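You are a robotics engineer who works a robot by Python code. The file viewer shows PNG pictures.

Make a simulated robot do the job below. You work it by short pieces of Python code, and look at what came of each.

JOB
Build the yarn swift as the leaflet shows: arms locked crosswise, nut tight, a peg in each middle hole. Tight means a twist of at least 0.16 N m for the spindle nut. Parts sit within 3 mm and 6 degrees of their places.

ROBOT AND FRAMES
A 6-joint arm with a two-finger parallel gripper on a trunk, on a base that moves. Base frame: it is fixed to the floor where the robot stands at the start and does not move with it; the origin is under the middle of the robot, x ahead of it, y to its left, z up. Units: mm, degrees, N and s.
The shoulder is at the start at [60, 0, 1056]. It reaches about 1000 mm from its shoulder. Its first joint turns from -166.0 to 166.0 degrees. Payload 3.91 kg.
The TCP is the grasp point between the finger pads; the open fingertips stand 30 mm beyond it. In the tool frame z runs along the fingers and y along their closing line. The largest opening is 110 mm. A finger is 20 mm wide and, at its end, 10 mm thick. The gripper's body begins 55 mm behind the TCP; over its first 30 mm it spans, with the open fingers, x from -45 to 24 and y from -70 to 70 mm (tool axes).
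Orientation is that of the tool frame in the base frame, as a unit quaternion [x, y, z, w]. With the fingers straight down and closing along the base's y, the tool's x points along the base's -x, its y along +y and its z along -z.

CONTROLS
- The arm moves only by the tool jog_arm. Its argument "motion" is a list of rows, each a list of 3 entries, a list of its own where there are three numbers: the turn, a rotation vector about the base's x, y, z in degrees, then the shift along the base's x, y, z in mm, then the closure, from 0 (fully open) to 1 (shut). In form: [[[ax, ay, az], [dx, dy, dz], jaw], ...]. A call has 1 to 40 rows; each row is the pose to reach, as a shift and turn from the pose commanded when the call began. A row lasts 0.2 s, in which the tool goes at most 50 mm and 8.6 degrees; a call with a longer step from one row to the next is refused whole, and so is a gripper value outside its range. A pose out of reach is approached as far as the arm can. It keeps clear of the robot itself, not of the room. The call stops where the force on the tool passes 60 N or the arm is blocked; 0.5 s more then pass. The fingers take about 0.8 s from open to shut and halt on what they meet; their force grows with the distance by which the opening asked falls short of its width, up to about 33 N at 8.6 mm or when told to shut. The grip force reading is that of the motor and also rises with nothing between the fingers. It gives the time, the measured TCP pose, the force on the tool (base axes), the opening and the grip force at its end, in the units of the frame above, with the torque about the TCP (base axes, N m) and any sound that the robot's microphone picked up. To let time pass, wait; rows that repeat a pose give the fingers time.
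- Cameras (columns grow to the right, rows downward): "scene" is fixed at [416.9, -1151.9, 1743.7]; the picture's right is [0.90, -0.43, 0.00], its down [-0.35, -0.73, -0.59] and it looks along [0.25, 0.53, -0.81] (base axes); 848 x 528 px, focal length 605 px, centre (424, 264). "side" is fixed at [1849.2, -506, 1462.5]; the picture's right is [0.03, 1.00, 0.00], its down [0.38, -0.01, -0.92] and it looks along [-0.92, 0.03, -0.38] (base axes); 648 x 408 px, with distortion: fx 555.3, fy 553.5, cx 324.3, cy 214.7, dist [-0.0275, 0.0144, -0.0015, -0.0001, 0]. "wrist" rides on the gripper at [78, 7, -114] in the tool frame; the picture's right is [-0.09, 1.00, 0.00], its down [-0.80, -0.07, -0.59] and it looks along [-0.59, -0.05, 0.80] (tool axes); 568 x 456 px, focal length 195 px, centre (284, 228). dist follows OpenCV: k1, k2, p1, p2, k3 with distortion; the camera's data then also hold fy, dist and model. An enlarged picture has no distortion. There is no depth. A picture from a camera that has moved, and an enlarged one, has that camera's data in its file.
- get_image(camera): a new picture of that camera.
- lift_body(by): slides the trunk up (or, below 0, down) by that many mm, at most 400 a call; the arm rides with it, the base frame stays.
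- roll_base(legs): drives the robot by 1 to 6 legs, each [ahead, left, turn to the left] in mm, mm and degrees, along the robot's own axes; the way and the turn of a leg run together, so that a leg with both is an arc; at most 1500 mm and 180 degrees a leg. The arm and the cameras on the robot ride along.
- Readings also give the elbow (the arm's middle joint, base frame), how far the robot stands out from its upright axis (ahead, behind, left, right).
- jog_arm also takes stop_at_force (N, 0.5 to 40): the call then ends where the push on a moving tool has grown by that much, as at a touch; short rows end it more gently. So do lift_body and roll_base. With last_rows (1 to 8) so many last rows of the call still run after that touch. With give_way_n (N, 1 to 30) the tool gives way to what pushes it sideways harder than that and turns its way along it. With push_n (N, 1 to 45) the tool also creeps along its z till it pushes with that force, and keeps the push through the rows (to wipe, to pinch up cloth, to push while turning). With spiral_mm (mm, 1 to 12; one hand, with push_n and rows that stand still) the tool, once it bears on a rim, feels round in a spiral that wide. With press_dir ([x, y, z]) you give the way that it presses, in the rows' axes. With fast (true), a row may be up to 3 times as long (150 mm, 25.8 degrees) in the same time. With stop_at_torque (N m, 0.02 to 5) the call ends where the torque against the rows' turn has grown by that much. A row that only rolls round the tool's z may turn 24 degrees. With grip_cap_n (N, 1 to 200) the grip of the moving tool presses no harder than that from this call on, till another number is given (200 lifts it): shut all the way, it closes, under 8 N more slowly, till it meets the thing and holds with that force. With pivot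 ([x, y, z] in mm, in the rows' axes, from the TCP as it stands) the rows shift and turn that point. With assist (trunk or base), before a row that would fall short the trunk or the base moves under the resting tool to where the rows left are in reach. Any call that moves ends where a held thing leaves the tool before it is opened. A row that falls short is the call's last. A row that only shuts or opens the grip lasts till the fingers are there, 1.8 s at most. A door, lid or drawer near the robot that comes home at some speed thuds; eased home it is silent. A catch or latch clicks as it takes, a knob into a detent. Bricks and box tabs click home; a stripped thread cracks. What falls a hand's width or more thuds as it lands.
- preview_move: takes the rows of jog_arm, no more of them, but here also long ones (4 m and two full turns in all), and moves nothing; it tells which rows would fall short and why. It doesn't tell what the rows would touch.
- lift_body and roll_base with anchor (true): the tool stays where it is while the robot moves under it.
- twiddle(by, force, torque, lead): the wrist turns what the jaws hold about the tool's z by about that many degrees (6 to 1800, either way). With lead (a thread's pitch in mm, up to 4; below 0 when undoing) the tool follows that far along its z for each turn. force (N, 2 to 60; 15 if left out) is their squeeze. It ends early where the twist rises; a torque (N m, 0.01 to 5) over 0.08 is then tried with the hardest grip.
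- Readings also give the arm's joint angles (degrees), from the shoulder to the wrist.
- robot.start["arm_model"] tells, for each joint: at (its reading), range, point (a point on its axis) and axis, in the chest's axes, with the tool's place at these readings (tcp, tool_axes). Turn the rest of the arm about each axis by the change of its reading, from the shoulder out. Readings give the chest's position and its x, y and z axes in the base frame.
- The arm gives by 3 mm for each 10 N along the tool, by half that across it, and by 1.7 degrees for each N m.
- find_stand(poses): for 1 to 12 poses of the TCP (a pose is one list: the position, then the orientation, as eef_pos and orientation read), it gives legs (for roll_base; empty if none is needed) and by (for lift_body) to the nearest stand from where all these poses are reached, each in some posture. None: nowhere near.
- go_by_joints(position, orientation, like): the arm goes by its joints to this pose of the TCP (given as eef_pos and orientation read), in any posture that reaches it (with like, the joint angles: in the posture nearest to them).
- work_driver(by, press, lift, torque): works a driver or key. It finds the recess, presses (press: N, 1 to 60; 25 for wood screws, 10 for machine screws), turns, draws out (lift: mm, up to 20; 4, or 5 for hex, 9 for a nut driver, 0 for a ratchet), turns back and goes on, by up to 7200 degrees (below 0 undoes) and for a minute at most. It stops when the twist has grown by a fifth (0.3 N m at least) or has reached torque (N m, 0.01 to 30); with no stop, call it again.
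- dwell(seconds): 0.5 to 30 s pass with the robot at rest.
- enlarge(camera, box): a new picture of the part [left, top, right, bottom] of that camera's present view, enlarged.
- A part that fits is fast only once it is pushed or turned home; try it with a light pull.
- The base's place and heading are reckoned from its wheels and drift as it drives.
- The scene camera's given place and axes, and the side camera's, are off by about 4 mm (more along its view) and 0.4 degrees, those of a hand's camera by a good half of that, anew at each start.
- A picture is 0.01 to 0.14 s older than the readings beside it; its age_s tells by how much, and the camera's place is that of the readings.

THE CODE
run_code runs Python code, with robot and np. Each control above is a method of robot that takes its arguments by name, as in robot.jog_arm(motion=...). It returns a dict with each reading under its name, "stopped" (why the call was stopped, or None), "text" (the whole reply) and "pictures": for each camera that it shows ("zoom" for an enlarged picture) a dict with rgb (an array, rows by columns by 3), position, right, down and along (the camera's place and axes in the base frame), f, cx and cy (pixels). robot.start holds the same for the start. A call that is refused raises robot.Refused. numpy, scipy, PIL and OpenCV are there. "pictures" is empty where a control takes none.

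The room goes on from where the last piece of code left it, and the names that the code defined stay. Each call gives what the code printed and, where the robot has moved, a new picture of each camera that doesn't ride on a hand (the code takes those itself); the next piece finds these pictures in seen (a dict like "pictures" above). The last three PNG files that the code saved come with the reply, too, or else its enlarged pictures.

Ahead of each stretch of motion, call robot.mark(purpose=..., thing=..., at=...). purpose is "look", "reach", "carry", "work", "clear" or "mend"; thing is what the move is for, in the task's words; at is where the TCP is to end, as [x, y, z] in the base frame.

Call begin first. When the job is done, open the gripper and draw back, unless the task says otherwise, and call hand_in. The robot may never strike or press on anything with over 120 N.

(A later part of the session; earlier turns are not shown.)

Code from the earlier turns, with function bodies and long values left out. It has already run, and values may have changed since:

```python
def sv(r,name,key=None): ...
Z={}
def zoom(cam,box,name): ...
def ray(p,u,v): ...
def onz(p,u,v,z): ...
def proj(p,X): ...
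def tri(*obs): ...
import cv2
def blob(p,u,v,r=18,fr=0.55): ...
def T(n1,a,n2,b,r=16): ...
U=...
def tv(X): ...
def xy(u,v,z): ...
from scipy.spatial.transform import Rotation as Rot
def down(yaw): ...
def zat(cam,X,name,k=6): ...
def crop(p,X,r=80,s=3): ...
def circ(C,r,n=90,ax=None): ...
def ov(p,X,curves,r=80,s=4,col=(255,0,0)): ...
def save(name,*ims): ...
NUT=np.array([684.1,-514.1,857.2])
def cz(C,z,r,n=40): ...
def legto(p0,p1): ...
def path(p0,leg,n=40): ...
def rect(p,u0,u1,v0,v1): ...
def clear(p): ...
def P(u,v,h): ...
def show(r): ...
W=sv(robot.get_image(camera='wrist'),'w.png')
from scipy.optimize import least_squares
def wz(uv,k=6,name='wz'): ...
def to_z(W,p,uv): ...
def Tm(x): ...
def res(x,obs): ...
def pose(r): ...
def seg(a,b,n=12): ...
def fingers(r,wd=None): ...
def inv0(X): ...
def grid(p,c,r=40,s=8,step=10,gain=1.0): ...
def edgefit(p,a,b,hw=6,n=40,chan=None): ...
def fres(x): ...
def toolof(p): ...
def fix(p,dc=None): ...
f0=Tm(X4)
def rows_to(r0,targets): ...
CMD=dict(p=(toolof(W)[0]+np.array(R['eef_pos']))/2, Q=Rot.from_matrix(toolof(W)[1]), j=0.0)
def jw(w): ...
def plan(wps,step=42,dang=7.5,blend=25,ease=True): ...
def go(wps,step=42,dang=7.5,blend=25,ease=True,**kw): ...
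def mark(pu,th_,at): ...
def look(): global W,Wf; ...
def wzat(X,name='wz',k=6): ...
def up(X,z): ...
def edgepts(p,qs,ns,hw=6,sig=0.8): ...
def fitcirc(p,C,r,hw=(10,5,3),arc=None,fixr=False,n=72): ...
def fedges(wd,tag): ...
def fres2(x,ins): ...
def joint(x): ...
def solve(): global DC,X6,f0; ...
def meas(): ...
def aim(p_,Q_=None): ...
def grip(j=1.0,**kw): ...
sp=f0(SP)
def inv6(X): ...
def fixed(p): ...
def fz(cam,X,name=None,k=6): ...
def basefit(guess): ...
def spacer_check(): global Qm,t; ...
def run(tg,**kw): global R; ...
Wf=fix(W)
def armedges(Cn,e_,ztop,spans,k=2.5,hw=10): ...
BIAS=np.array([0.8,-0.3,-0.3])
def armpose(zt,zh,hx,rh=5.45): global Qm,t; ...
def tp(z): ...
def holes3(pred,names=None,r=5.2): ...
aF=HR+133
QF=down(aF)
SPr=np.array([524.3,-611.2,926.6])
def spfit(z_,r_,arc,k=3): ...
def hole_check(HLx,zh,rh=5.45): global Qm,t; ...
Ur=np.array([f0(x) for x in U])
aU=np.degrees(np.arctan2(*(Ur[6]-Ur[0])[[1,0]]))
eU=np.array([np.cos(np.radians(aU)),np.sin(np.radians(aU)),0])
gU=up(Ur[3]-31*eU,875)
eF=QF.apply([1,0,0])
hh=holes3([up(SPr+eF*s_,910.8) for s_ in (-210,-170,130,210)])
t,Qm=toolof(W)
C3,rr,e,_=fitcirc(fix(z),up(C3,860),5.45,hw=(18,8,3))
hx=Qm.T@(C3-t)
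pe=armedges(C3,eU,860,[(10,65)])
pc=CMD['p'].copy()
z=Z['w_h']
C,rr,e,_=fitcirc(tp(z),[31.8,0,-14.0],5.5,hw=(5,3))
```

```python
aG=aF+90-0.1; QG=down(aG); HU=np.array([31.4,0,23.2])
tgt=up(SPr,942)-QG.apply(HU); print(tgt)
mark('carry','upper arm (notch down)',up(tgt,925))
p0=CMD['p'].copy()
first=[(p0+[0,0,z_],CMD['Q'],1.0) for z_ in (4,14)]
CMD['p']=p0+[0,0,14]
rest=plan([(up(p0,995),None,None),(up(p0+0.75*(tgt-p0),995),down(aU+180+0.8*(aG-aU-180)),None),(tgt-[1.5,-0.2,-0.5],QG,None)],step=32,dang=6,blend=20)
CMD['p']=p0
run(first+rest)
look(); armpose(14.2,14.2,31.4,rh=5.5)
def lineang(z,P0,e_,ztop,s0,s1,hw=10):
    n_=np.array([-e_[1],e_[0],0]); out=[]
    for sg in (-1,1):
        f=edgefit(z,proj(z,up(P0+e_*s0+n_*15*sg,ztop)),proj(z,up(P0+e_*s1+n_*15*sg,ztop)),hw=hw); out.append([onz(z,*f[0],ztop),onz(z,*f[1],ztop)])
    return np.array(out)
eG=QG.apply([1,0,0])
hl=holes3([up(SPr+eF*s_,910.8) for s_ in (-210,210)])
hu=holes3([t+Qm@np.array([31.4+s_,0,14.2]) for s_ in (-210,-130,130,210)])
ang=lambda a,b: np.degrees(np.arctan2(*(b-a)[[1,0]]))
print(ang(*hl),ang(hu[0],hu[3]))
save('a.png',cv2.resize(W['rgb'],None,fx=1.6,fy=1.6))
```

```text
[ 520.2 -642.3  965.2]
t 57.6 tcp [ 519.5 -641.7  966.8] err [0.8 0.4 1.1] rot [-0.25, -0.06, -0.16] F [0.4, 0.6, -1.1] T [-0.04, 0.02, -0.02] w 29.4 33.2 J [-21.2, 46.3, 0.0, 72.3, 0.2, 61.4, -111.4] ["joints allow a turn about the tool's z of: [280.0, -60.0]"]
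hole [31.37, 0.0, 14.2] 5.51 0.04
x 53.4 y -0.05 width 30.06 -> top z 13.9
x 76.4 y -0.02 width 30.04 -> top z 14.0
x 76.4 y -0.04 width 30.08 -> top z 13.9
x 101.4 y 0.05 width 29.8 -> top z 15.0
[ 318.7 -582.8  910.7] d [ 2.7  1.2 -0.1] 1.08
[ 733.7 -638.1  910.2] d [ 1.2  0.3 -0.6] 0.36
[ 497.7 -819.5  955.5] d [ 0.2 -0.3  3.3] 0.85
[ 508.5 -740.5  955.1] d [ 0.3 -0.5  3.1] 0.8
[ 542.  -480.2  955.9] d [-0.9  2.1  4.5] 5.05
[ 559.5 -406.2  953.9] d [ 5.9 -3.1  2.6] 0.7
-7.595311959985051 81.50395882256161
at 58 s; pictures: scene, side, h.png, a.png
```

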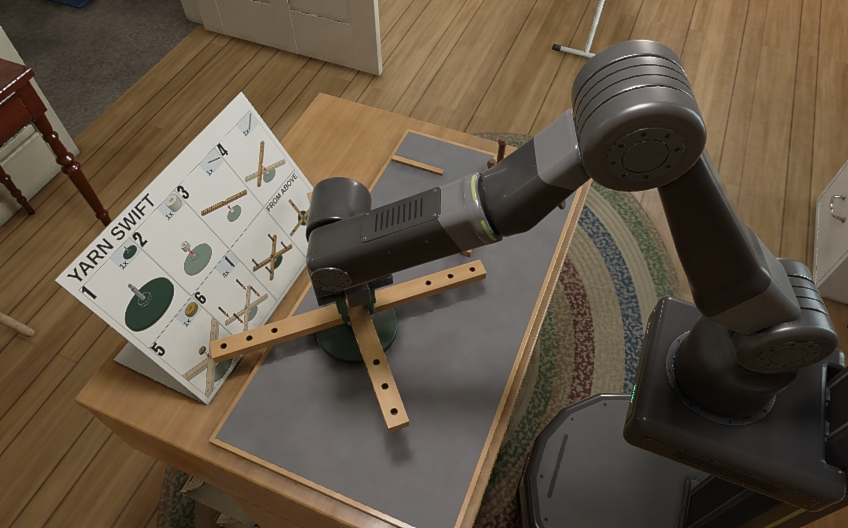

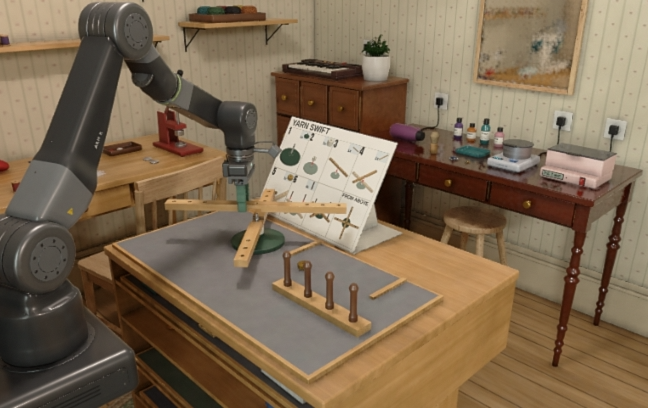

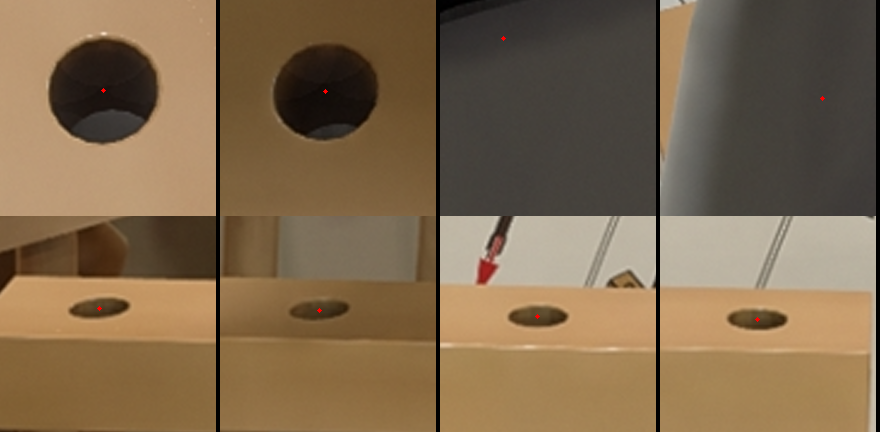

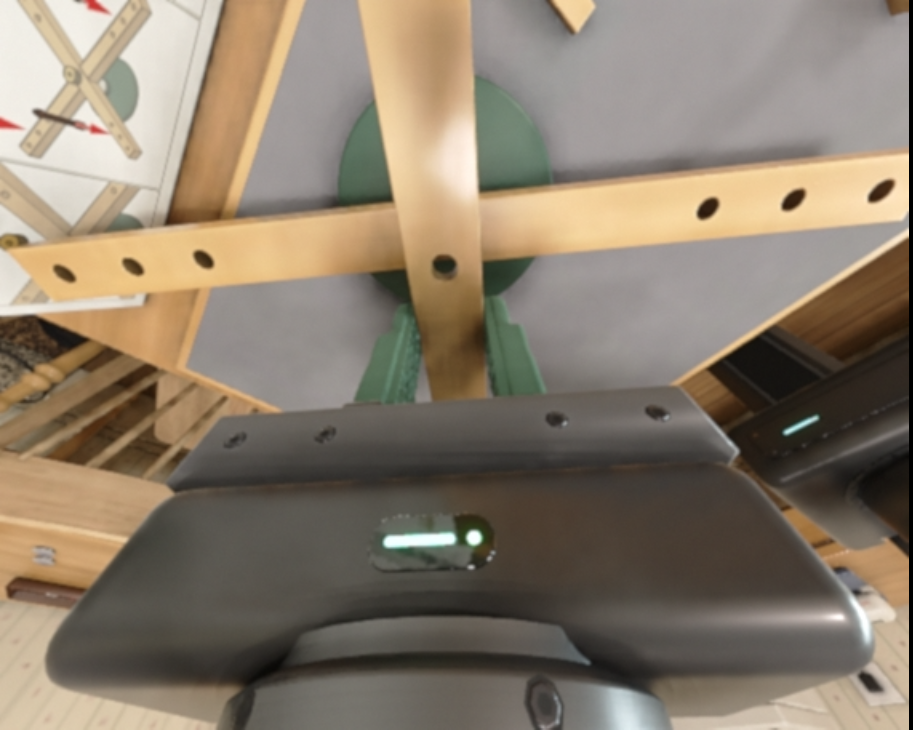

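```python
def armfit(C0,e_,ss=(-210,-170,-130,130,170,210),z0=910.7,verbose=True):
    ob=[];ims=[]
    for s_ in ss:
        X=up(C0+e_*s_,z0); q=proj(Wf,X)
        if not(8<q[0]<560 and 8<q[1]<448): continue
        z=fix(wzat(X,'w_ah')); b=blob(z,*proj(z,X),r=70,fr=0.6); C,rr,e,_=fitcirc(z,onz(z,b[0],b[1],z0),5.2,hw=(5,3)); ob.append((z,proj(z,C),s_)); ims.append(ov(z,C,[cz(C,z0,rr,24)],r=70,s=1.6))
        if verbose: print(s_,C,round(rr,2),round(e,2))
    def rs(x):
        d=np.array([np.cos(np.radians(x[3])),np.sin(np.radians(x[3])),np.radians(x[4])])
        return np.r_[np.concatenate([(proj(z,x[:3]+d*s_)-q)/z['f']*200 for z,q,s_ in ob]),x[4]*0.3]
    s=least_squares(rs,[C0[0],C0[1],z0,np.degrees(np.arctan2(e_[1],e_[0])),0]); save('h.png',*ims); print('arm',s.x.round(2).tolist(),np.std(s.fun).round(3)); return s.x
xl=armfit(SPr,eF)
hb=t+Qm@HU; aT=np.degrees(np.arctan2(Qm[1,0],Qm[0,0])); print('hole',hb,'offset',(hb-xl[:3]).round(2).tolist(),'cross angle',aT-xl[3])
Cb,zb,pts=spfit(853,69.84,[(190,240),(290,345)],k=2)
z=fix(wzat(t+Qm@np.array([31.4,0,17]),'w_h')); save('a.png',ov(z,t+Qm@np.array([31.4,0,17]),[cz(xl[:3],xl[2]+15.8,3.1,24)],r=80,s=4),crop(fz('side',up(sp,925)),up(sp,925),90,3.6))
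```

```text
-210 [ 319.5 -581.6  910.7] 5.12 0.05
-170 [ 358.9 -586.7  910.7] 5.13 0.03
-130 [ 398.2 -591.9  910.7] 5.16 0.03
130 [ 652.6 -625.4  910.7] 5.12 0.03
170 [ 691.4 -630.5  910.7] 5.08 0.04
210 [ 730.2 -635.6  910.7] 5.07 0.05
arm [525.55, -609.23, 908.38, -7.55, -0.2] 0.021
hole [ 525.6 -611.2  942.7] offset [0.04, -1.95, 34.35] cross angle 89.87387009726
fit [ 524.8 -609.4  853. ] 69.54 0.09
at 58 s; pictures: h.png, a.png
```

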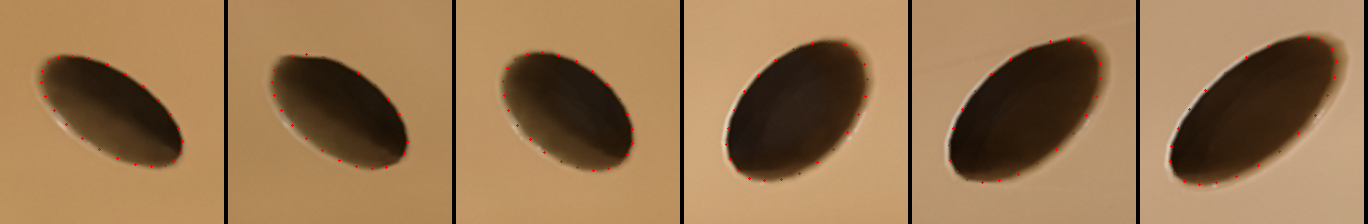

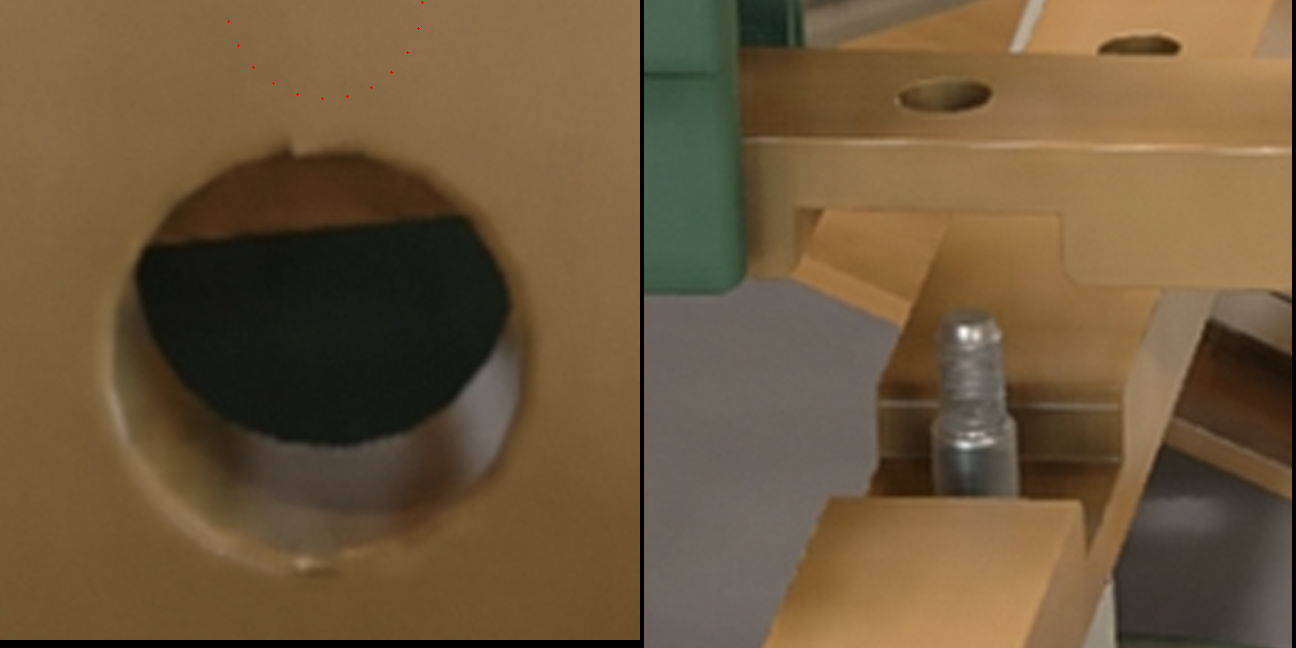

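```python
Qn=Rot.from_euler('z',0.13,degrees=True)*CMD['Q']
go([(CMD['p']+[-0.2,1.9,-16],Qn,None)],step=8,ease=False)
look(); t,Qm=toolof(W)
xl=armfit(SPr,eF,verbose=False)
hb=t+Qm@HU; aT=np.degrees(np.arctan2(Qm[1,0],Qm[0,0])); print('hole',hb,'offset',(hb-xl[:3]).round(2).tolist(),'cross angle',aT-xl[3])
Cb,zb,pts=spfit(853,69.84,[(190,240),(290,345)],k=2)
z=fix(wzat(t+Qm@np.array([31.4,0,17]),'w_h')); save('a.png',ov(z,t+Qm@np.array([31.4,0,17]),[cz(xl[:3],xl[2]+15.8,3.1,24)],r=80,s=4),crop(fz('side',up(sp,925)),up(sp,925),90,3.6))
```

```text
t 58.5 tcp [ 520.6 -641.   949.6] err [ 2.1 -0.8 -0.1] rot [-0.25, -0.07, -0.29] F [0.9, -0.4, -1.9] T [-0.08, -0.01, -0.03] w 29.4 32.6 J [-21.0, 47.8, 0.0, 72.6, 0.2, 59.5, -111.6] ["joints allow a turn about the tool's z of: [280.0, -60.0]"]
arm [524.73, -609.84, 908.94, -7.57, 0.07] 0.02
hole [ 523.8 -609.8  926.4] offset [-0.9, 0.06, 17.46] cross angle 89.92598768551682
fit [ 524.3 -609.9  853. ] 69.48 0.09
at 59 s; pictures: scene, side, h.png, a.png
```

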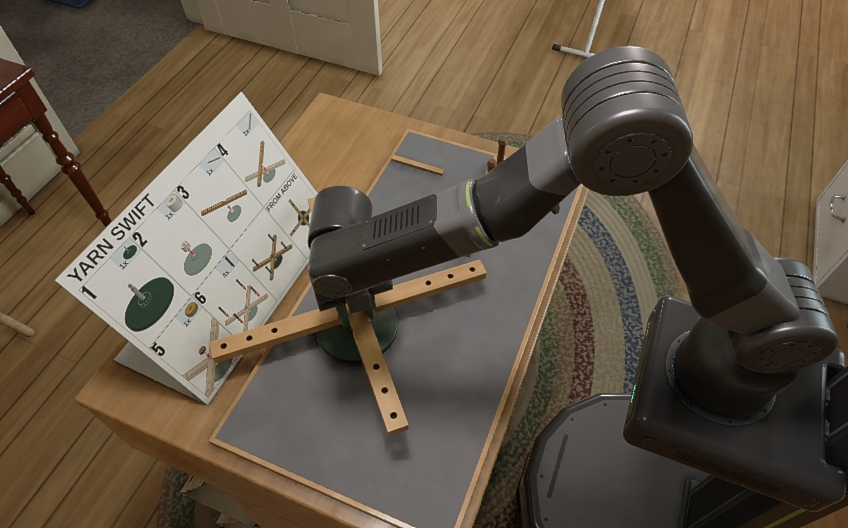

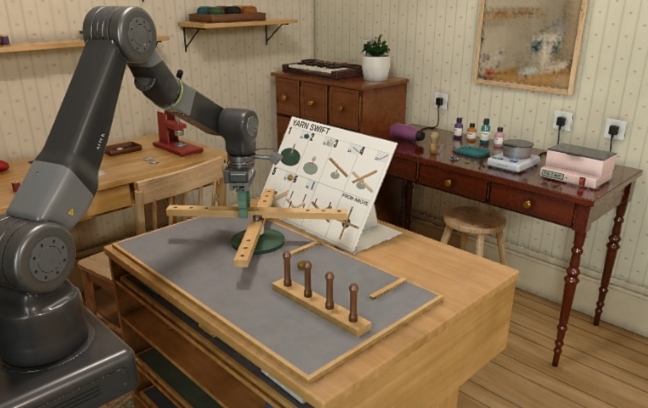

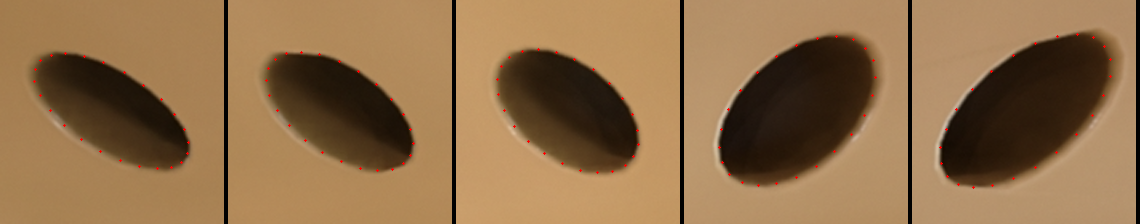

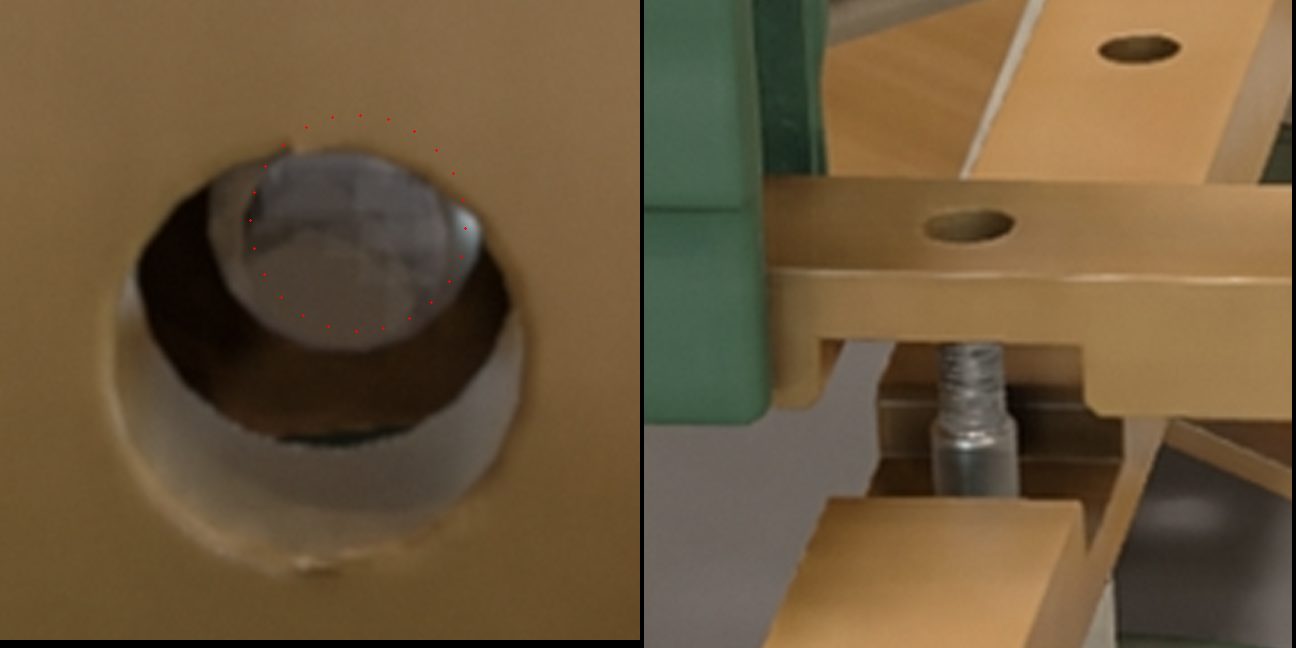

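```python
p0=CMD['p'].copy()
run([(p0+[0.6,-0.15,-z_],CMD['Q'],1.0) for z_ in np.linspace(3,30,10)],stop_at_force=8)
look(); t,Qm=toolof(W)
xl=armfit(SPr,eF,verbose=False)
hb=t+Qm@HU; aT=np.degrees(np.arctan2(Qm[1,0],Qm[0,0])); print('hole',hb,'offset',(hb-xl[:3]).round(2).tolist(),'cross angle',aT-xl[3])
z=fix(wzat(t+Qm@np.array([31.4,0,17]),'w_h',k=4)); save('a.png',z['rgb'],crop(fz('side',up(sp,905)),up(sp,905),90,3.6))
```

```text
t 61.3 tcp [ 520.  -640.9  924.7] err [ 0.9 -0.5  0. ] rot [0.08, -0.09, -0.46] F [0.5, 0.0, 0.5] T [-0.01, -0.04, 0.01] w 29.4 32.6 J [-21.2, 50.0, 0.0, 73.7, -0.2, 56.2, -111.2] ["joints allow a turn about the tool's z of: [280.0, -60.0]", "stopped in row 10: the force on the tool changed by as much as was asked; the commanded pose now lies on the row's line, as far along as the tool got"]
arm [525.04, -610.36, 909.45, -7.46, -0.08] 0.019
hole [ 525.  -610.3  899.9] offset [-0.06, 0.06, -9.5] cross angle 89.8713815243831
at 61 s; pictures: scene, side, h.png, a.png
```

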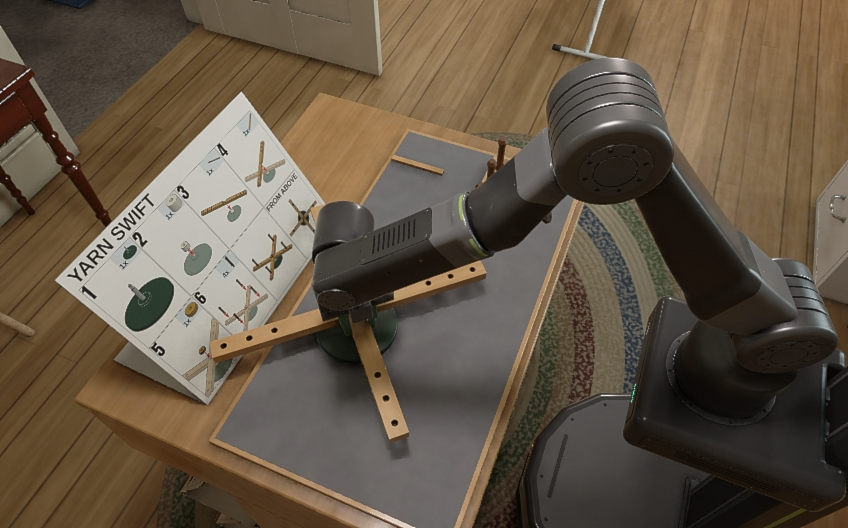

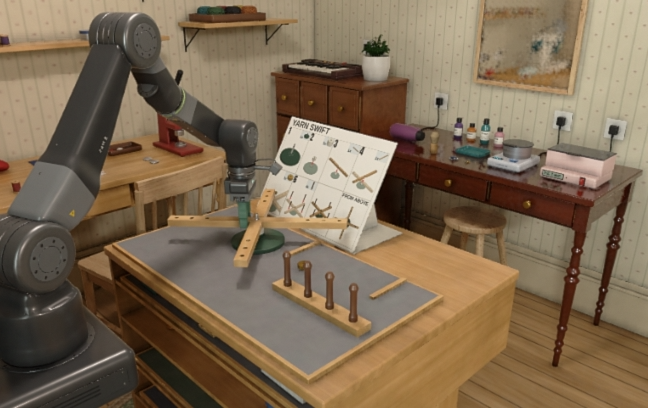

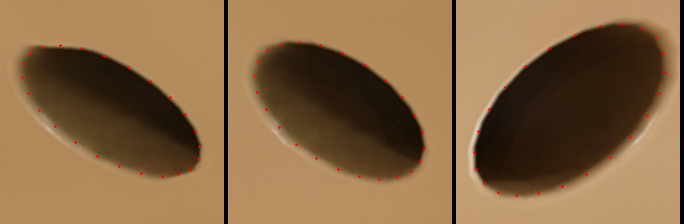

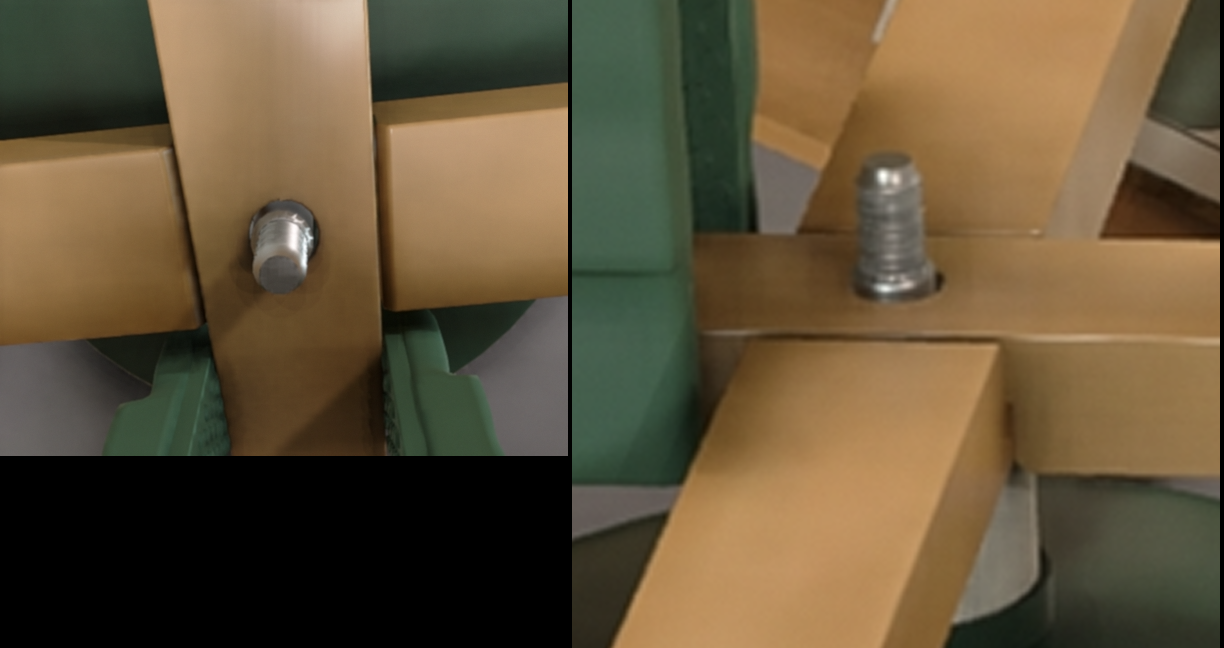

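```python
nut=f0(NUT); print(nut)
mark('clear','upper arm (notch down)',up(CMD['p'],975))
pc=CMD['p']+[0,0,0.3]
run([(pc,CMD['Q'],jw(36)),(pc,CMD['Q'],jw(50))])
mark('reach','spindle nut',up(nut,875))
QN=down(aG)
go([(up(CMD['p'],985),None,None),(up(nut*0.8+0.2*CMD['p'],978),QN,None),(up(nut,925)-[2,0,0],QN,jw(52))])
look(); t,Qm=toolof(W)
z=wzat(nut,'w_nut',k=5); zf=fix(z); b=blob(z,*proj(zf,nut),r=45,fr=0.6); Cn,rr,e,_=fitcirc(zf,onz(zf,b[0],b[1],856.8),4.25,hw=(6,3)); print(Cn,rr,e,'in tool',Qm.T@(Cn-t))
save('a.png',cv2.resize(W['rgb'],None,fx=1.4,fy=1.4),ov(zf,Cn,[cz(Cn,Cn[2],rr,16),cz(Cn,Cn[2],16)],r=130,s=2.5))
eG=QG.apply([1,0,0])
hc=holes3([up(SPr+e_*s_,910.5) for e_,s_ in [(eF,-170),(eF,170),(eG,-170),(eG,170)]])
```

```text
[ 679.2 -499.3  857. ]
t 62.5 tcp [ 521.6 -640.1  923.5] err [ 2.5  0.3 -1.5] rot [-0.32, 0.02, 0.19] F [-0.2, -0.7, 1.1] T [0.0, -0.01, -0.02] w 49.7 0.0 J [-20.9, 50.1, 0.0, 73.6, 0.4, 56.3, -112.3] ["joints allow a turn about the tool's z of: [280.0, -60.0]"]
t 65.9 tcp [ 680.7 -500.1  924.4] err [ 3.5 -0.8 -0.6] rot [-0.49, 0.03, -0.0] F [-0.1, 0.3, -1.2] T [-0.01, 0.0, -0.01] w 51.9 0.0 J [0.3, 49.3, 0.0, 75.1, 0.2, 55.8, -133.1] ["joints allow a turn about the tool's z of: [300.0, -40.0]"]
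[ 678.  -495.2  856.8] 2.966457395298162 0.08537450932274204 in tool [ 4.7 -3.  66.1]
[ 358.2 -587.9  910.6] d [2.5 1.3 0.1] 1.02
[ 694.2 -632.9  910.2] d [ 1.3  0.3 -0.3] 0.49
[ 504.4 -778.6  910.4] d [ 2.4  1.2 -0.1] 0.81
[ 547.6 -442.3  910.6] d [1.  0.4 0.1] 0.59
at 66 s; pictures: scene, side, a.png, h.png
```

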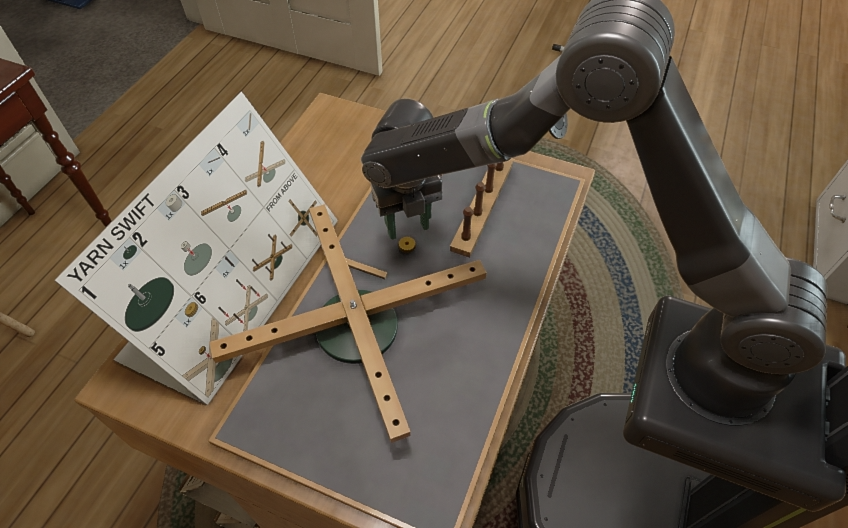

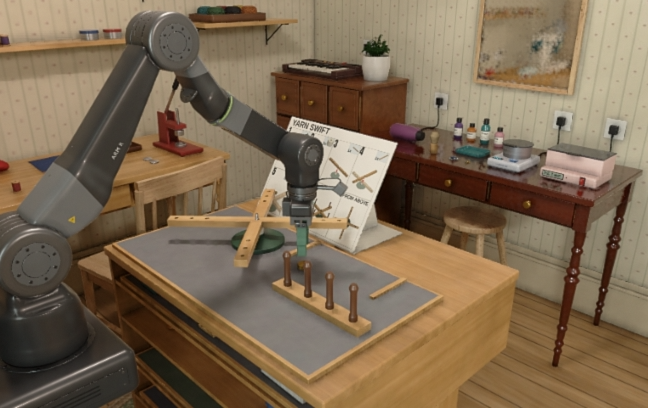

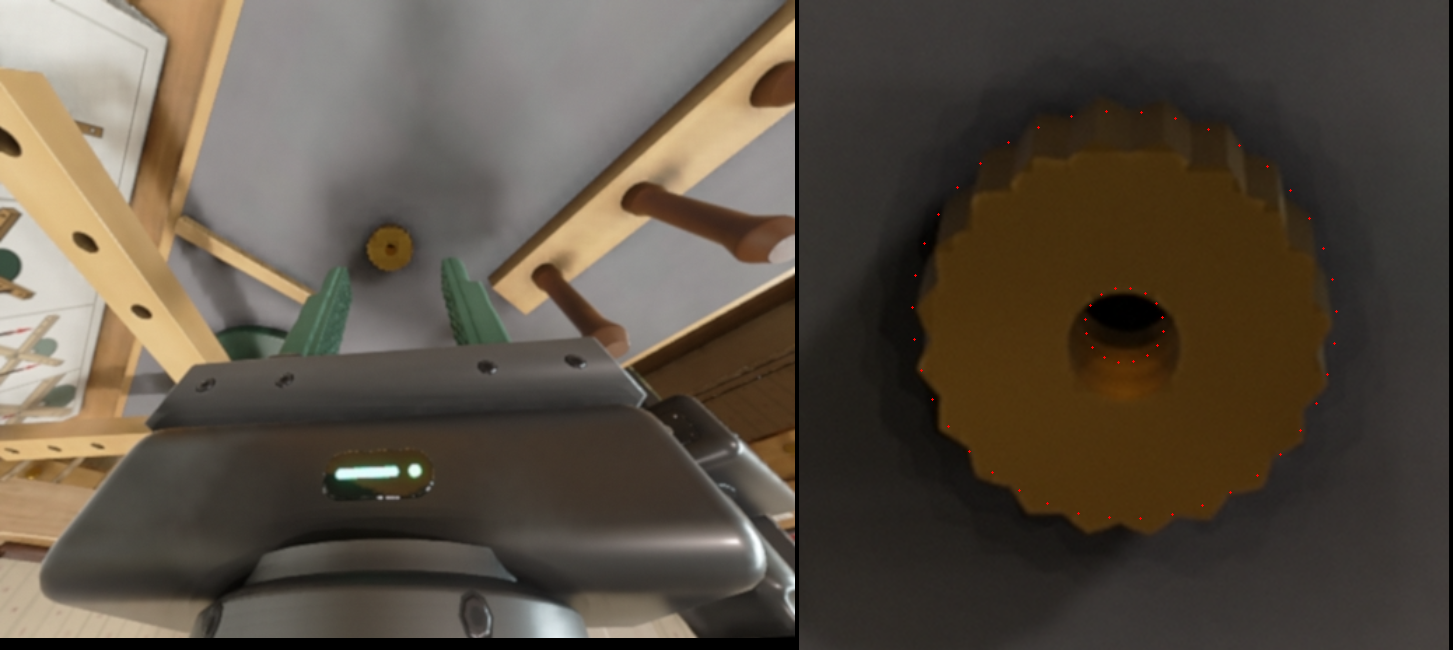

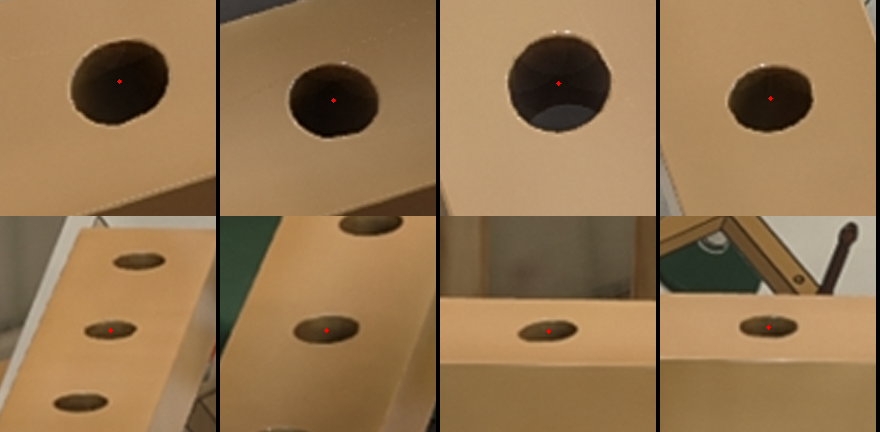

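```python
def nutfit(zf,C0,show=True):
    C1,r1,e1,_=fitcirc(zf,C0,15.5,hw=(12,8,6),arc=[(10,170)],fixr=True,n=200)
    C2,r2,e2,_=fitcirc(zf,C1,4.25,hw=(4,2.5),arc=[(150,30)])
    print('outline',C1.round(2).tolist(),round(e1,2),'hole',C2.round(2).tolist(),round(r2,2),round(e2,2)); return C1,C2,r2
C1,C2,r2=nutfit(zf,Cn+Qm@np.array([-1.7,0,0])); d=Qm.T@(C2-t); print(d)
save('b.png',ov(zf,C2,[cz(C2,C2[2],r2,16),cz(C2,C2[2],16)],r=130,s=2.5))
pm,Qme=meas(); print(pm,t)
tgt=up(C2,876)-(t-pm)*np.array([1,1,0])
Qc=Rot.from_rotvec(np.radians([0.35,0,0]))*CMD['Q']
go([(tgt-[2.5,-0.8,0],Qc,jw(48))],step=25)
look(); t,Qm=toolof(W)
z=wzat(C2,'w_nut',k=5); zf=fix(z); C1,C2,r2=nutfit(zf,C2); print('in tool',Qm.T@(C2-t),'tilt',np.degrees(Qm[:2,2]).round(2).tolist())
save('a.png',ov(zf,C2,[cz(C2,C2[2],r2,16),cz(C2,C2[2],16)],r=200,s=1.7),crop(fz('scene',t-[0,0,20]),t-[0,0,20],130,2.5))
```

```text
outline [677.71, -496.55, 856.81] 0.29 hole [677.58, -496.84, 856.81] 4.27 0.02
[ 3.  -3.2 66.1]
[ 680.5 -500.   923.7] [ 680.3 -499.8  923. ]
t 67.2 tcp [ 677.3 -497.   874.2] err [ 2.  -0.8 -1.8] rot [-0.44, -0.08, -0.08] F [0.4, 0.6, -1.1] T [0.04, 0.01, 0.0] w 47.8 0.1 J [0.2, 54.2, 0.0, 75.2, -0.1, 50.6, -132.8] ["joints allow a turn about the tool's z of: [300.0, -40.0]"]
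outline [679.58, -497.59, 856.81] 0.3 hole [679.59, -497.71, 856.81] 4.14 0.07
in tool [-0.1  1.2 17.2] tilt [0.26, -0.02]
at 67 s; pictures: scene, side, b.png, a.png
```

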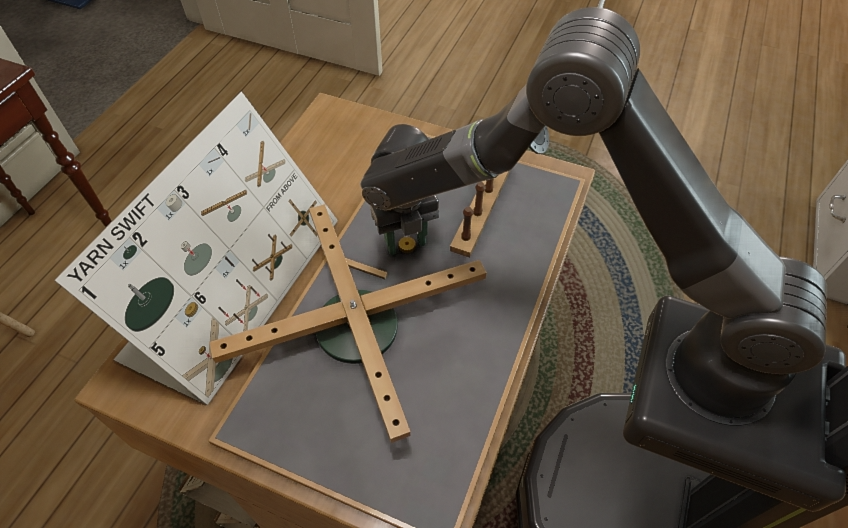

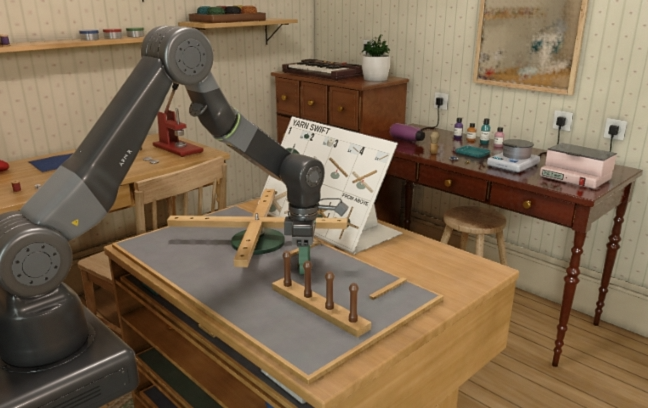

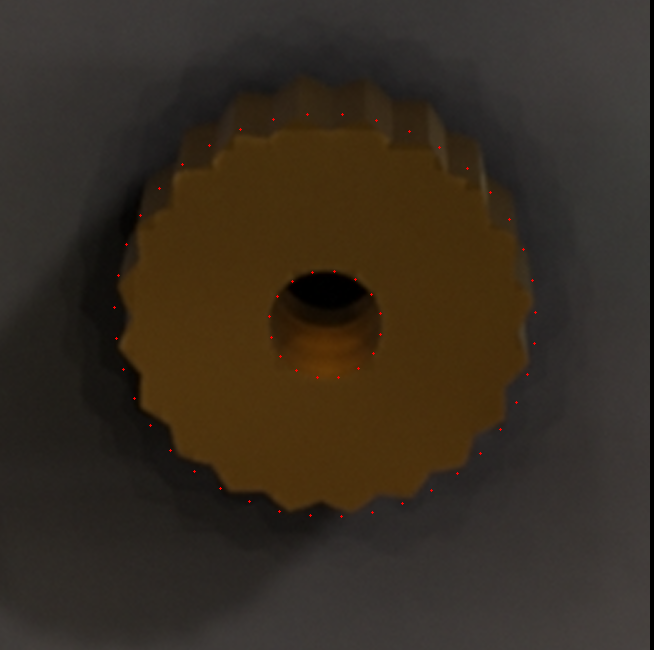

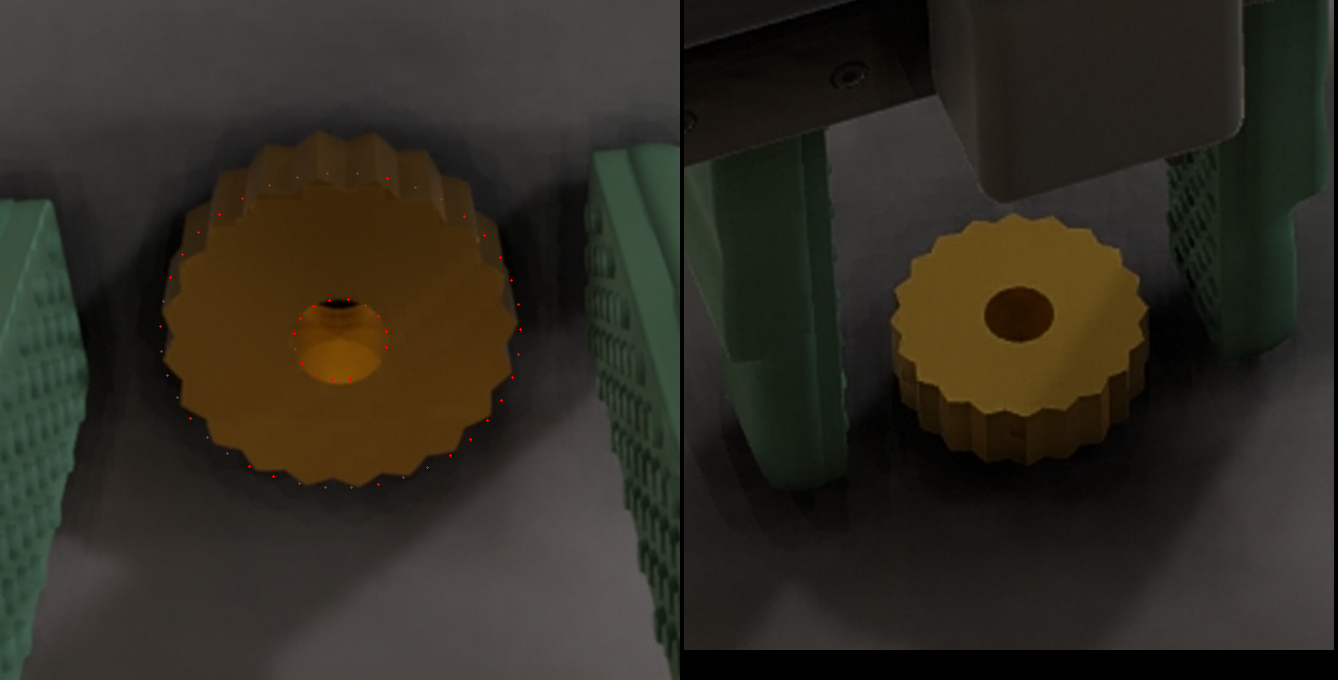

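```python
pc=CMD['p']+Qm@np.array([-0.3,1.1,-0.2])
run([(pc,CMD['Q'],jw(40)),(pc,CMD['Q'],1.0),(pc,CMD['Q'],1.0),(pc,CMD['Q'],1.0)])
look(); t,Qm=toolof(W)
def nut_in_tool(zt=17.8,x0=0):
    z=wzat(t+Qm@np.array([0,0,20]),'w_nut',k=5); zt_=tp(z)
    C1,r1,e1,_=fitcirc(zt_,[x0,0,-zt],15.4,hw=(12,8,6),arc=[(30,150)],fixr=True,n=200)
    C2,r2,e2,_=fitcirc(zt_,C1,4.25,hw=(4,2.5))
    print('outline',(C1*[1,-1,-1]).round(2).tolist(),round(e1,2),'hole',(C2*[1,-1,-1]).round(2).tolist(),round(r2,2),round(e2,2))
    return C2*[1,-1,-1],ov(zt_,C2,[cz(C2,C2[2],r2,16),cz(C2,C2[2],15.8),cz(C2,C2[2]-10,15.8)],r=170,s=2)
NT,im=nut_in_tool(); save('a.png',im)
```

```text
t 68.5 tcp [ 677.8 -496.2  874.4] err [ 1.5  0.4 -1.8] rot [-0.03, -0.02, -0.16] F [-0.7, 0.2, -0.1] T [-0.02, -0.04, -0.03] w 28.0 33.1 J [0.2, 54.0, 0.0, 75.8, -0.3, 49.9, -132.7] ['mean force: [0.2, -0.08, -0.02]', "joints allow a turn about the tool's z of: [300.0, -40.0]"]
outline [-1.03, 0.04, 17.8] 0.28 hole [-1.03, 0.16, 17.8] 4.31 0.06
at 69 s; pictures: scene, side, a.png
```

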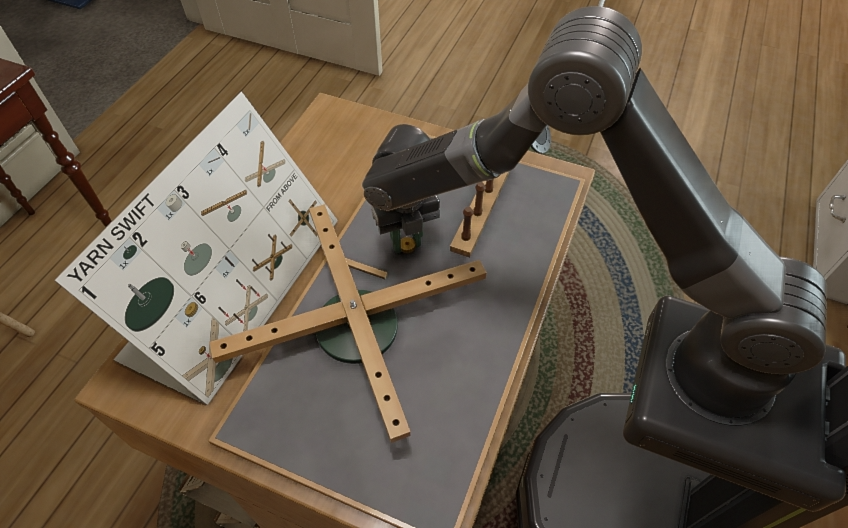

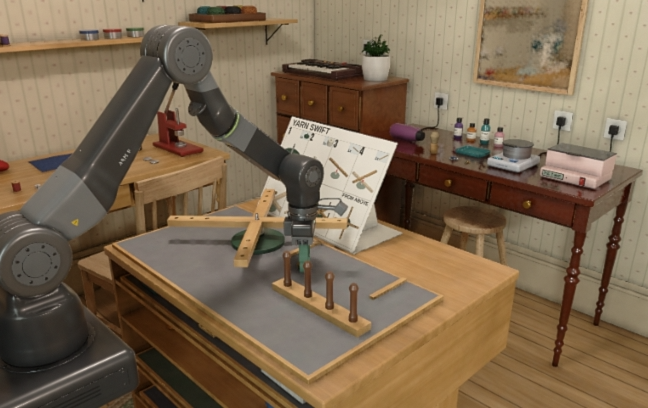

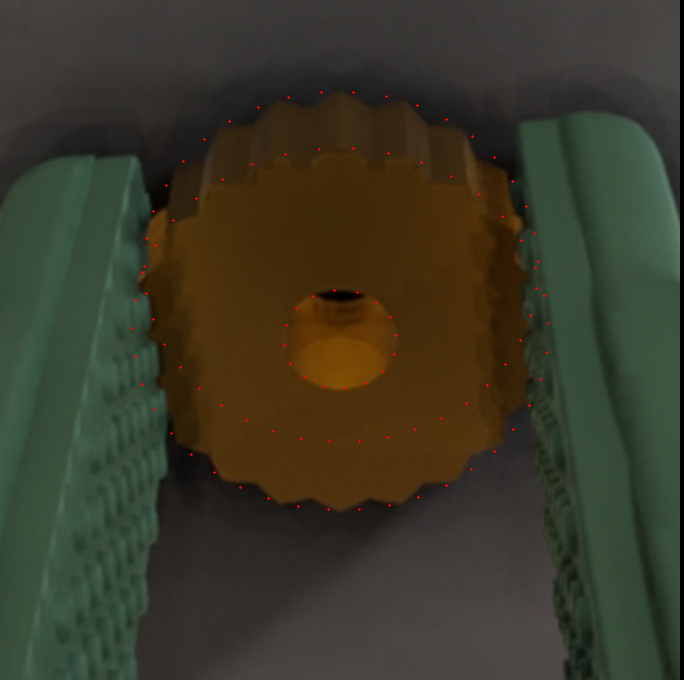

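```python
SPr=np.array([524.7,-610.3,926.0])
HN=np.array([-1.0,0.1,31.8])
tgt=up(SPr,935)-QN.apply(HN); print(tgt)
mark('carry','spindle nut',up(tgt,956))
p0=CMD['p'].copy()
first=[(p0+[0,0,z_],CMD['Q'],1.0) for z_ in (4,14)]
CMD['p']=p0+[0,0,14]
rest=plan([(up(p0,975),None,None),(up(p0+0.8*(tgt-p0),980),None,None),(tgt-[1.5,0,-0.5],None,None)],step=32,dang=6,blend=25)
CMD['p']=p0
run(first+rest)
def nut_check():
    global t,Qm,NT,xl
    look(); t,Qm=toolof(W)
    NT,im=nut_in_tool(x0=-1)
    xl=armfit(SPr,eF,verbose=False)
    hb=t+Qm@(NT+[0,0,14]); print('nut bottom',hb,'offset',(hb-xl[:3]).round(2).tolist(),'tilt',np.degrees(Qm[:2,2]).round(2).tolist())
    a=fz('side',up(sp,930)); b=fz('scene',up(sp,930))
    save('a.png',im,grid(a,proj(a,up(sp,930)),r=60,s=5.5,step=20)); save('b.png',grid(b,proj(b,up(sp,930)),r=100,s=3.6,step=20),cv2.resize(W['rgb'],None,fx=1.4,fy=1.4))
nut_check()
```

```text
[ 524.7 -609.3  966.8]
t 72.2 tcp [ 526.6 -607.3  965.9] err [ 3.4  2.  -1.4] rot [-0.03, -0.02, -0.16] F [0.3, -0.7, -0.1] T [0.02, 0.01, 0.0] w 28.0 33.4 J [-18.2, 47.9, 0.0, 69.3, -0.4, 62.5, -114.3] ["joints allow a turn about the tool's z of: [280.0, -50.0]"]
outline [-0.89, 0.07, 17.8] 0.31 hole [-0.97, 0.14, 17.8] 4.37 0.04
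arm [525.43, -610.04, 911.91, -7.55, -0.02] 0.011
nut bottom [ 526.2 -610.2  936.8] offset [0.79, -0.14, 24.87] tilt [0.08, 0.41]
at 72 s; pictures: scene, side, h.png, a.png, b.png
```

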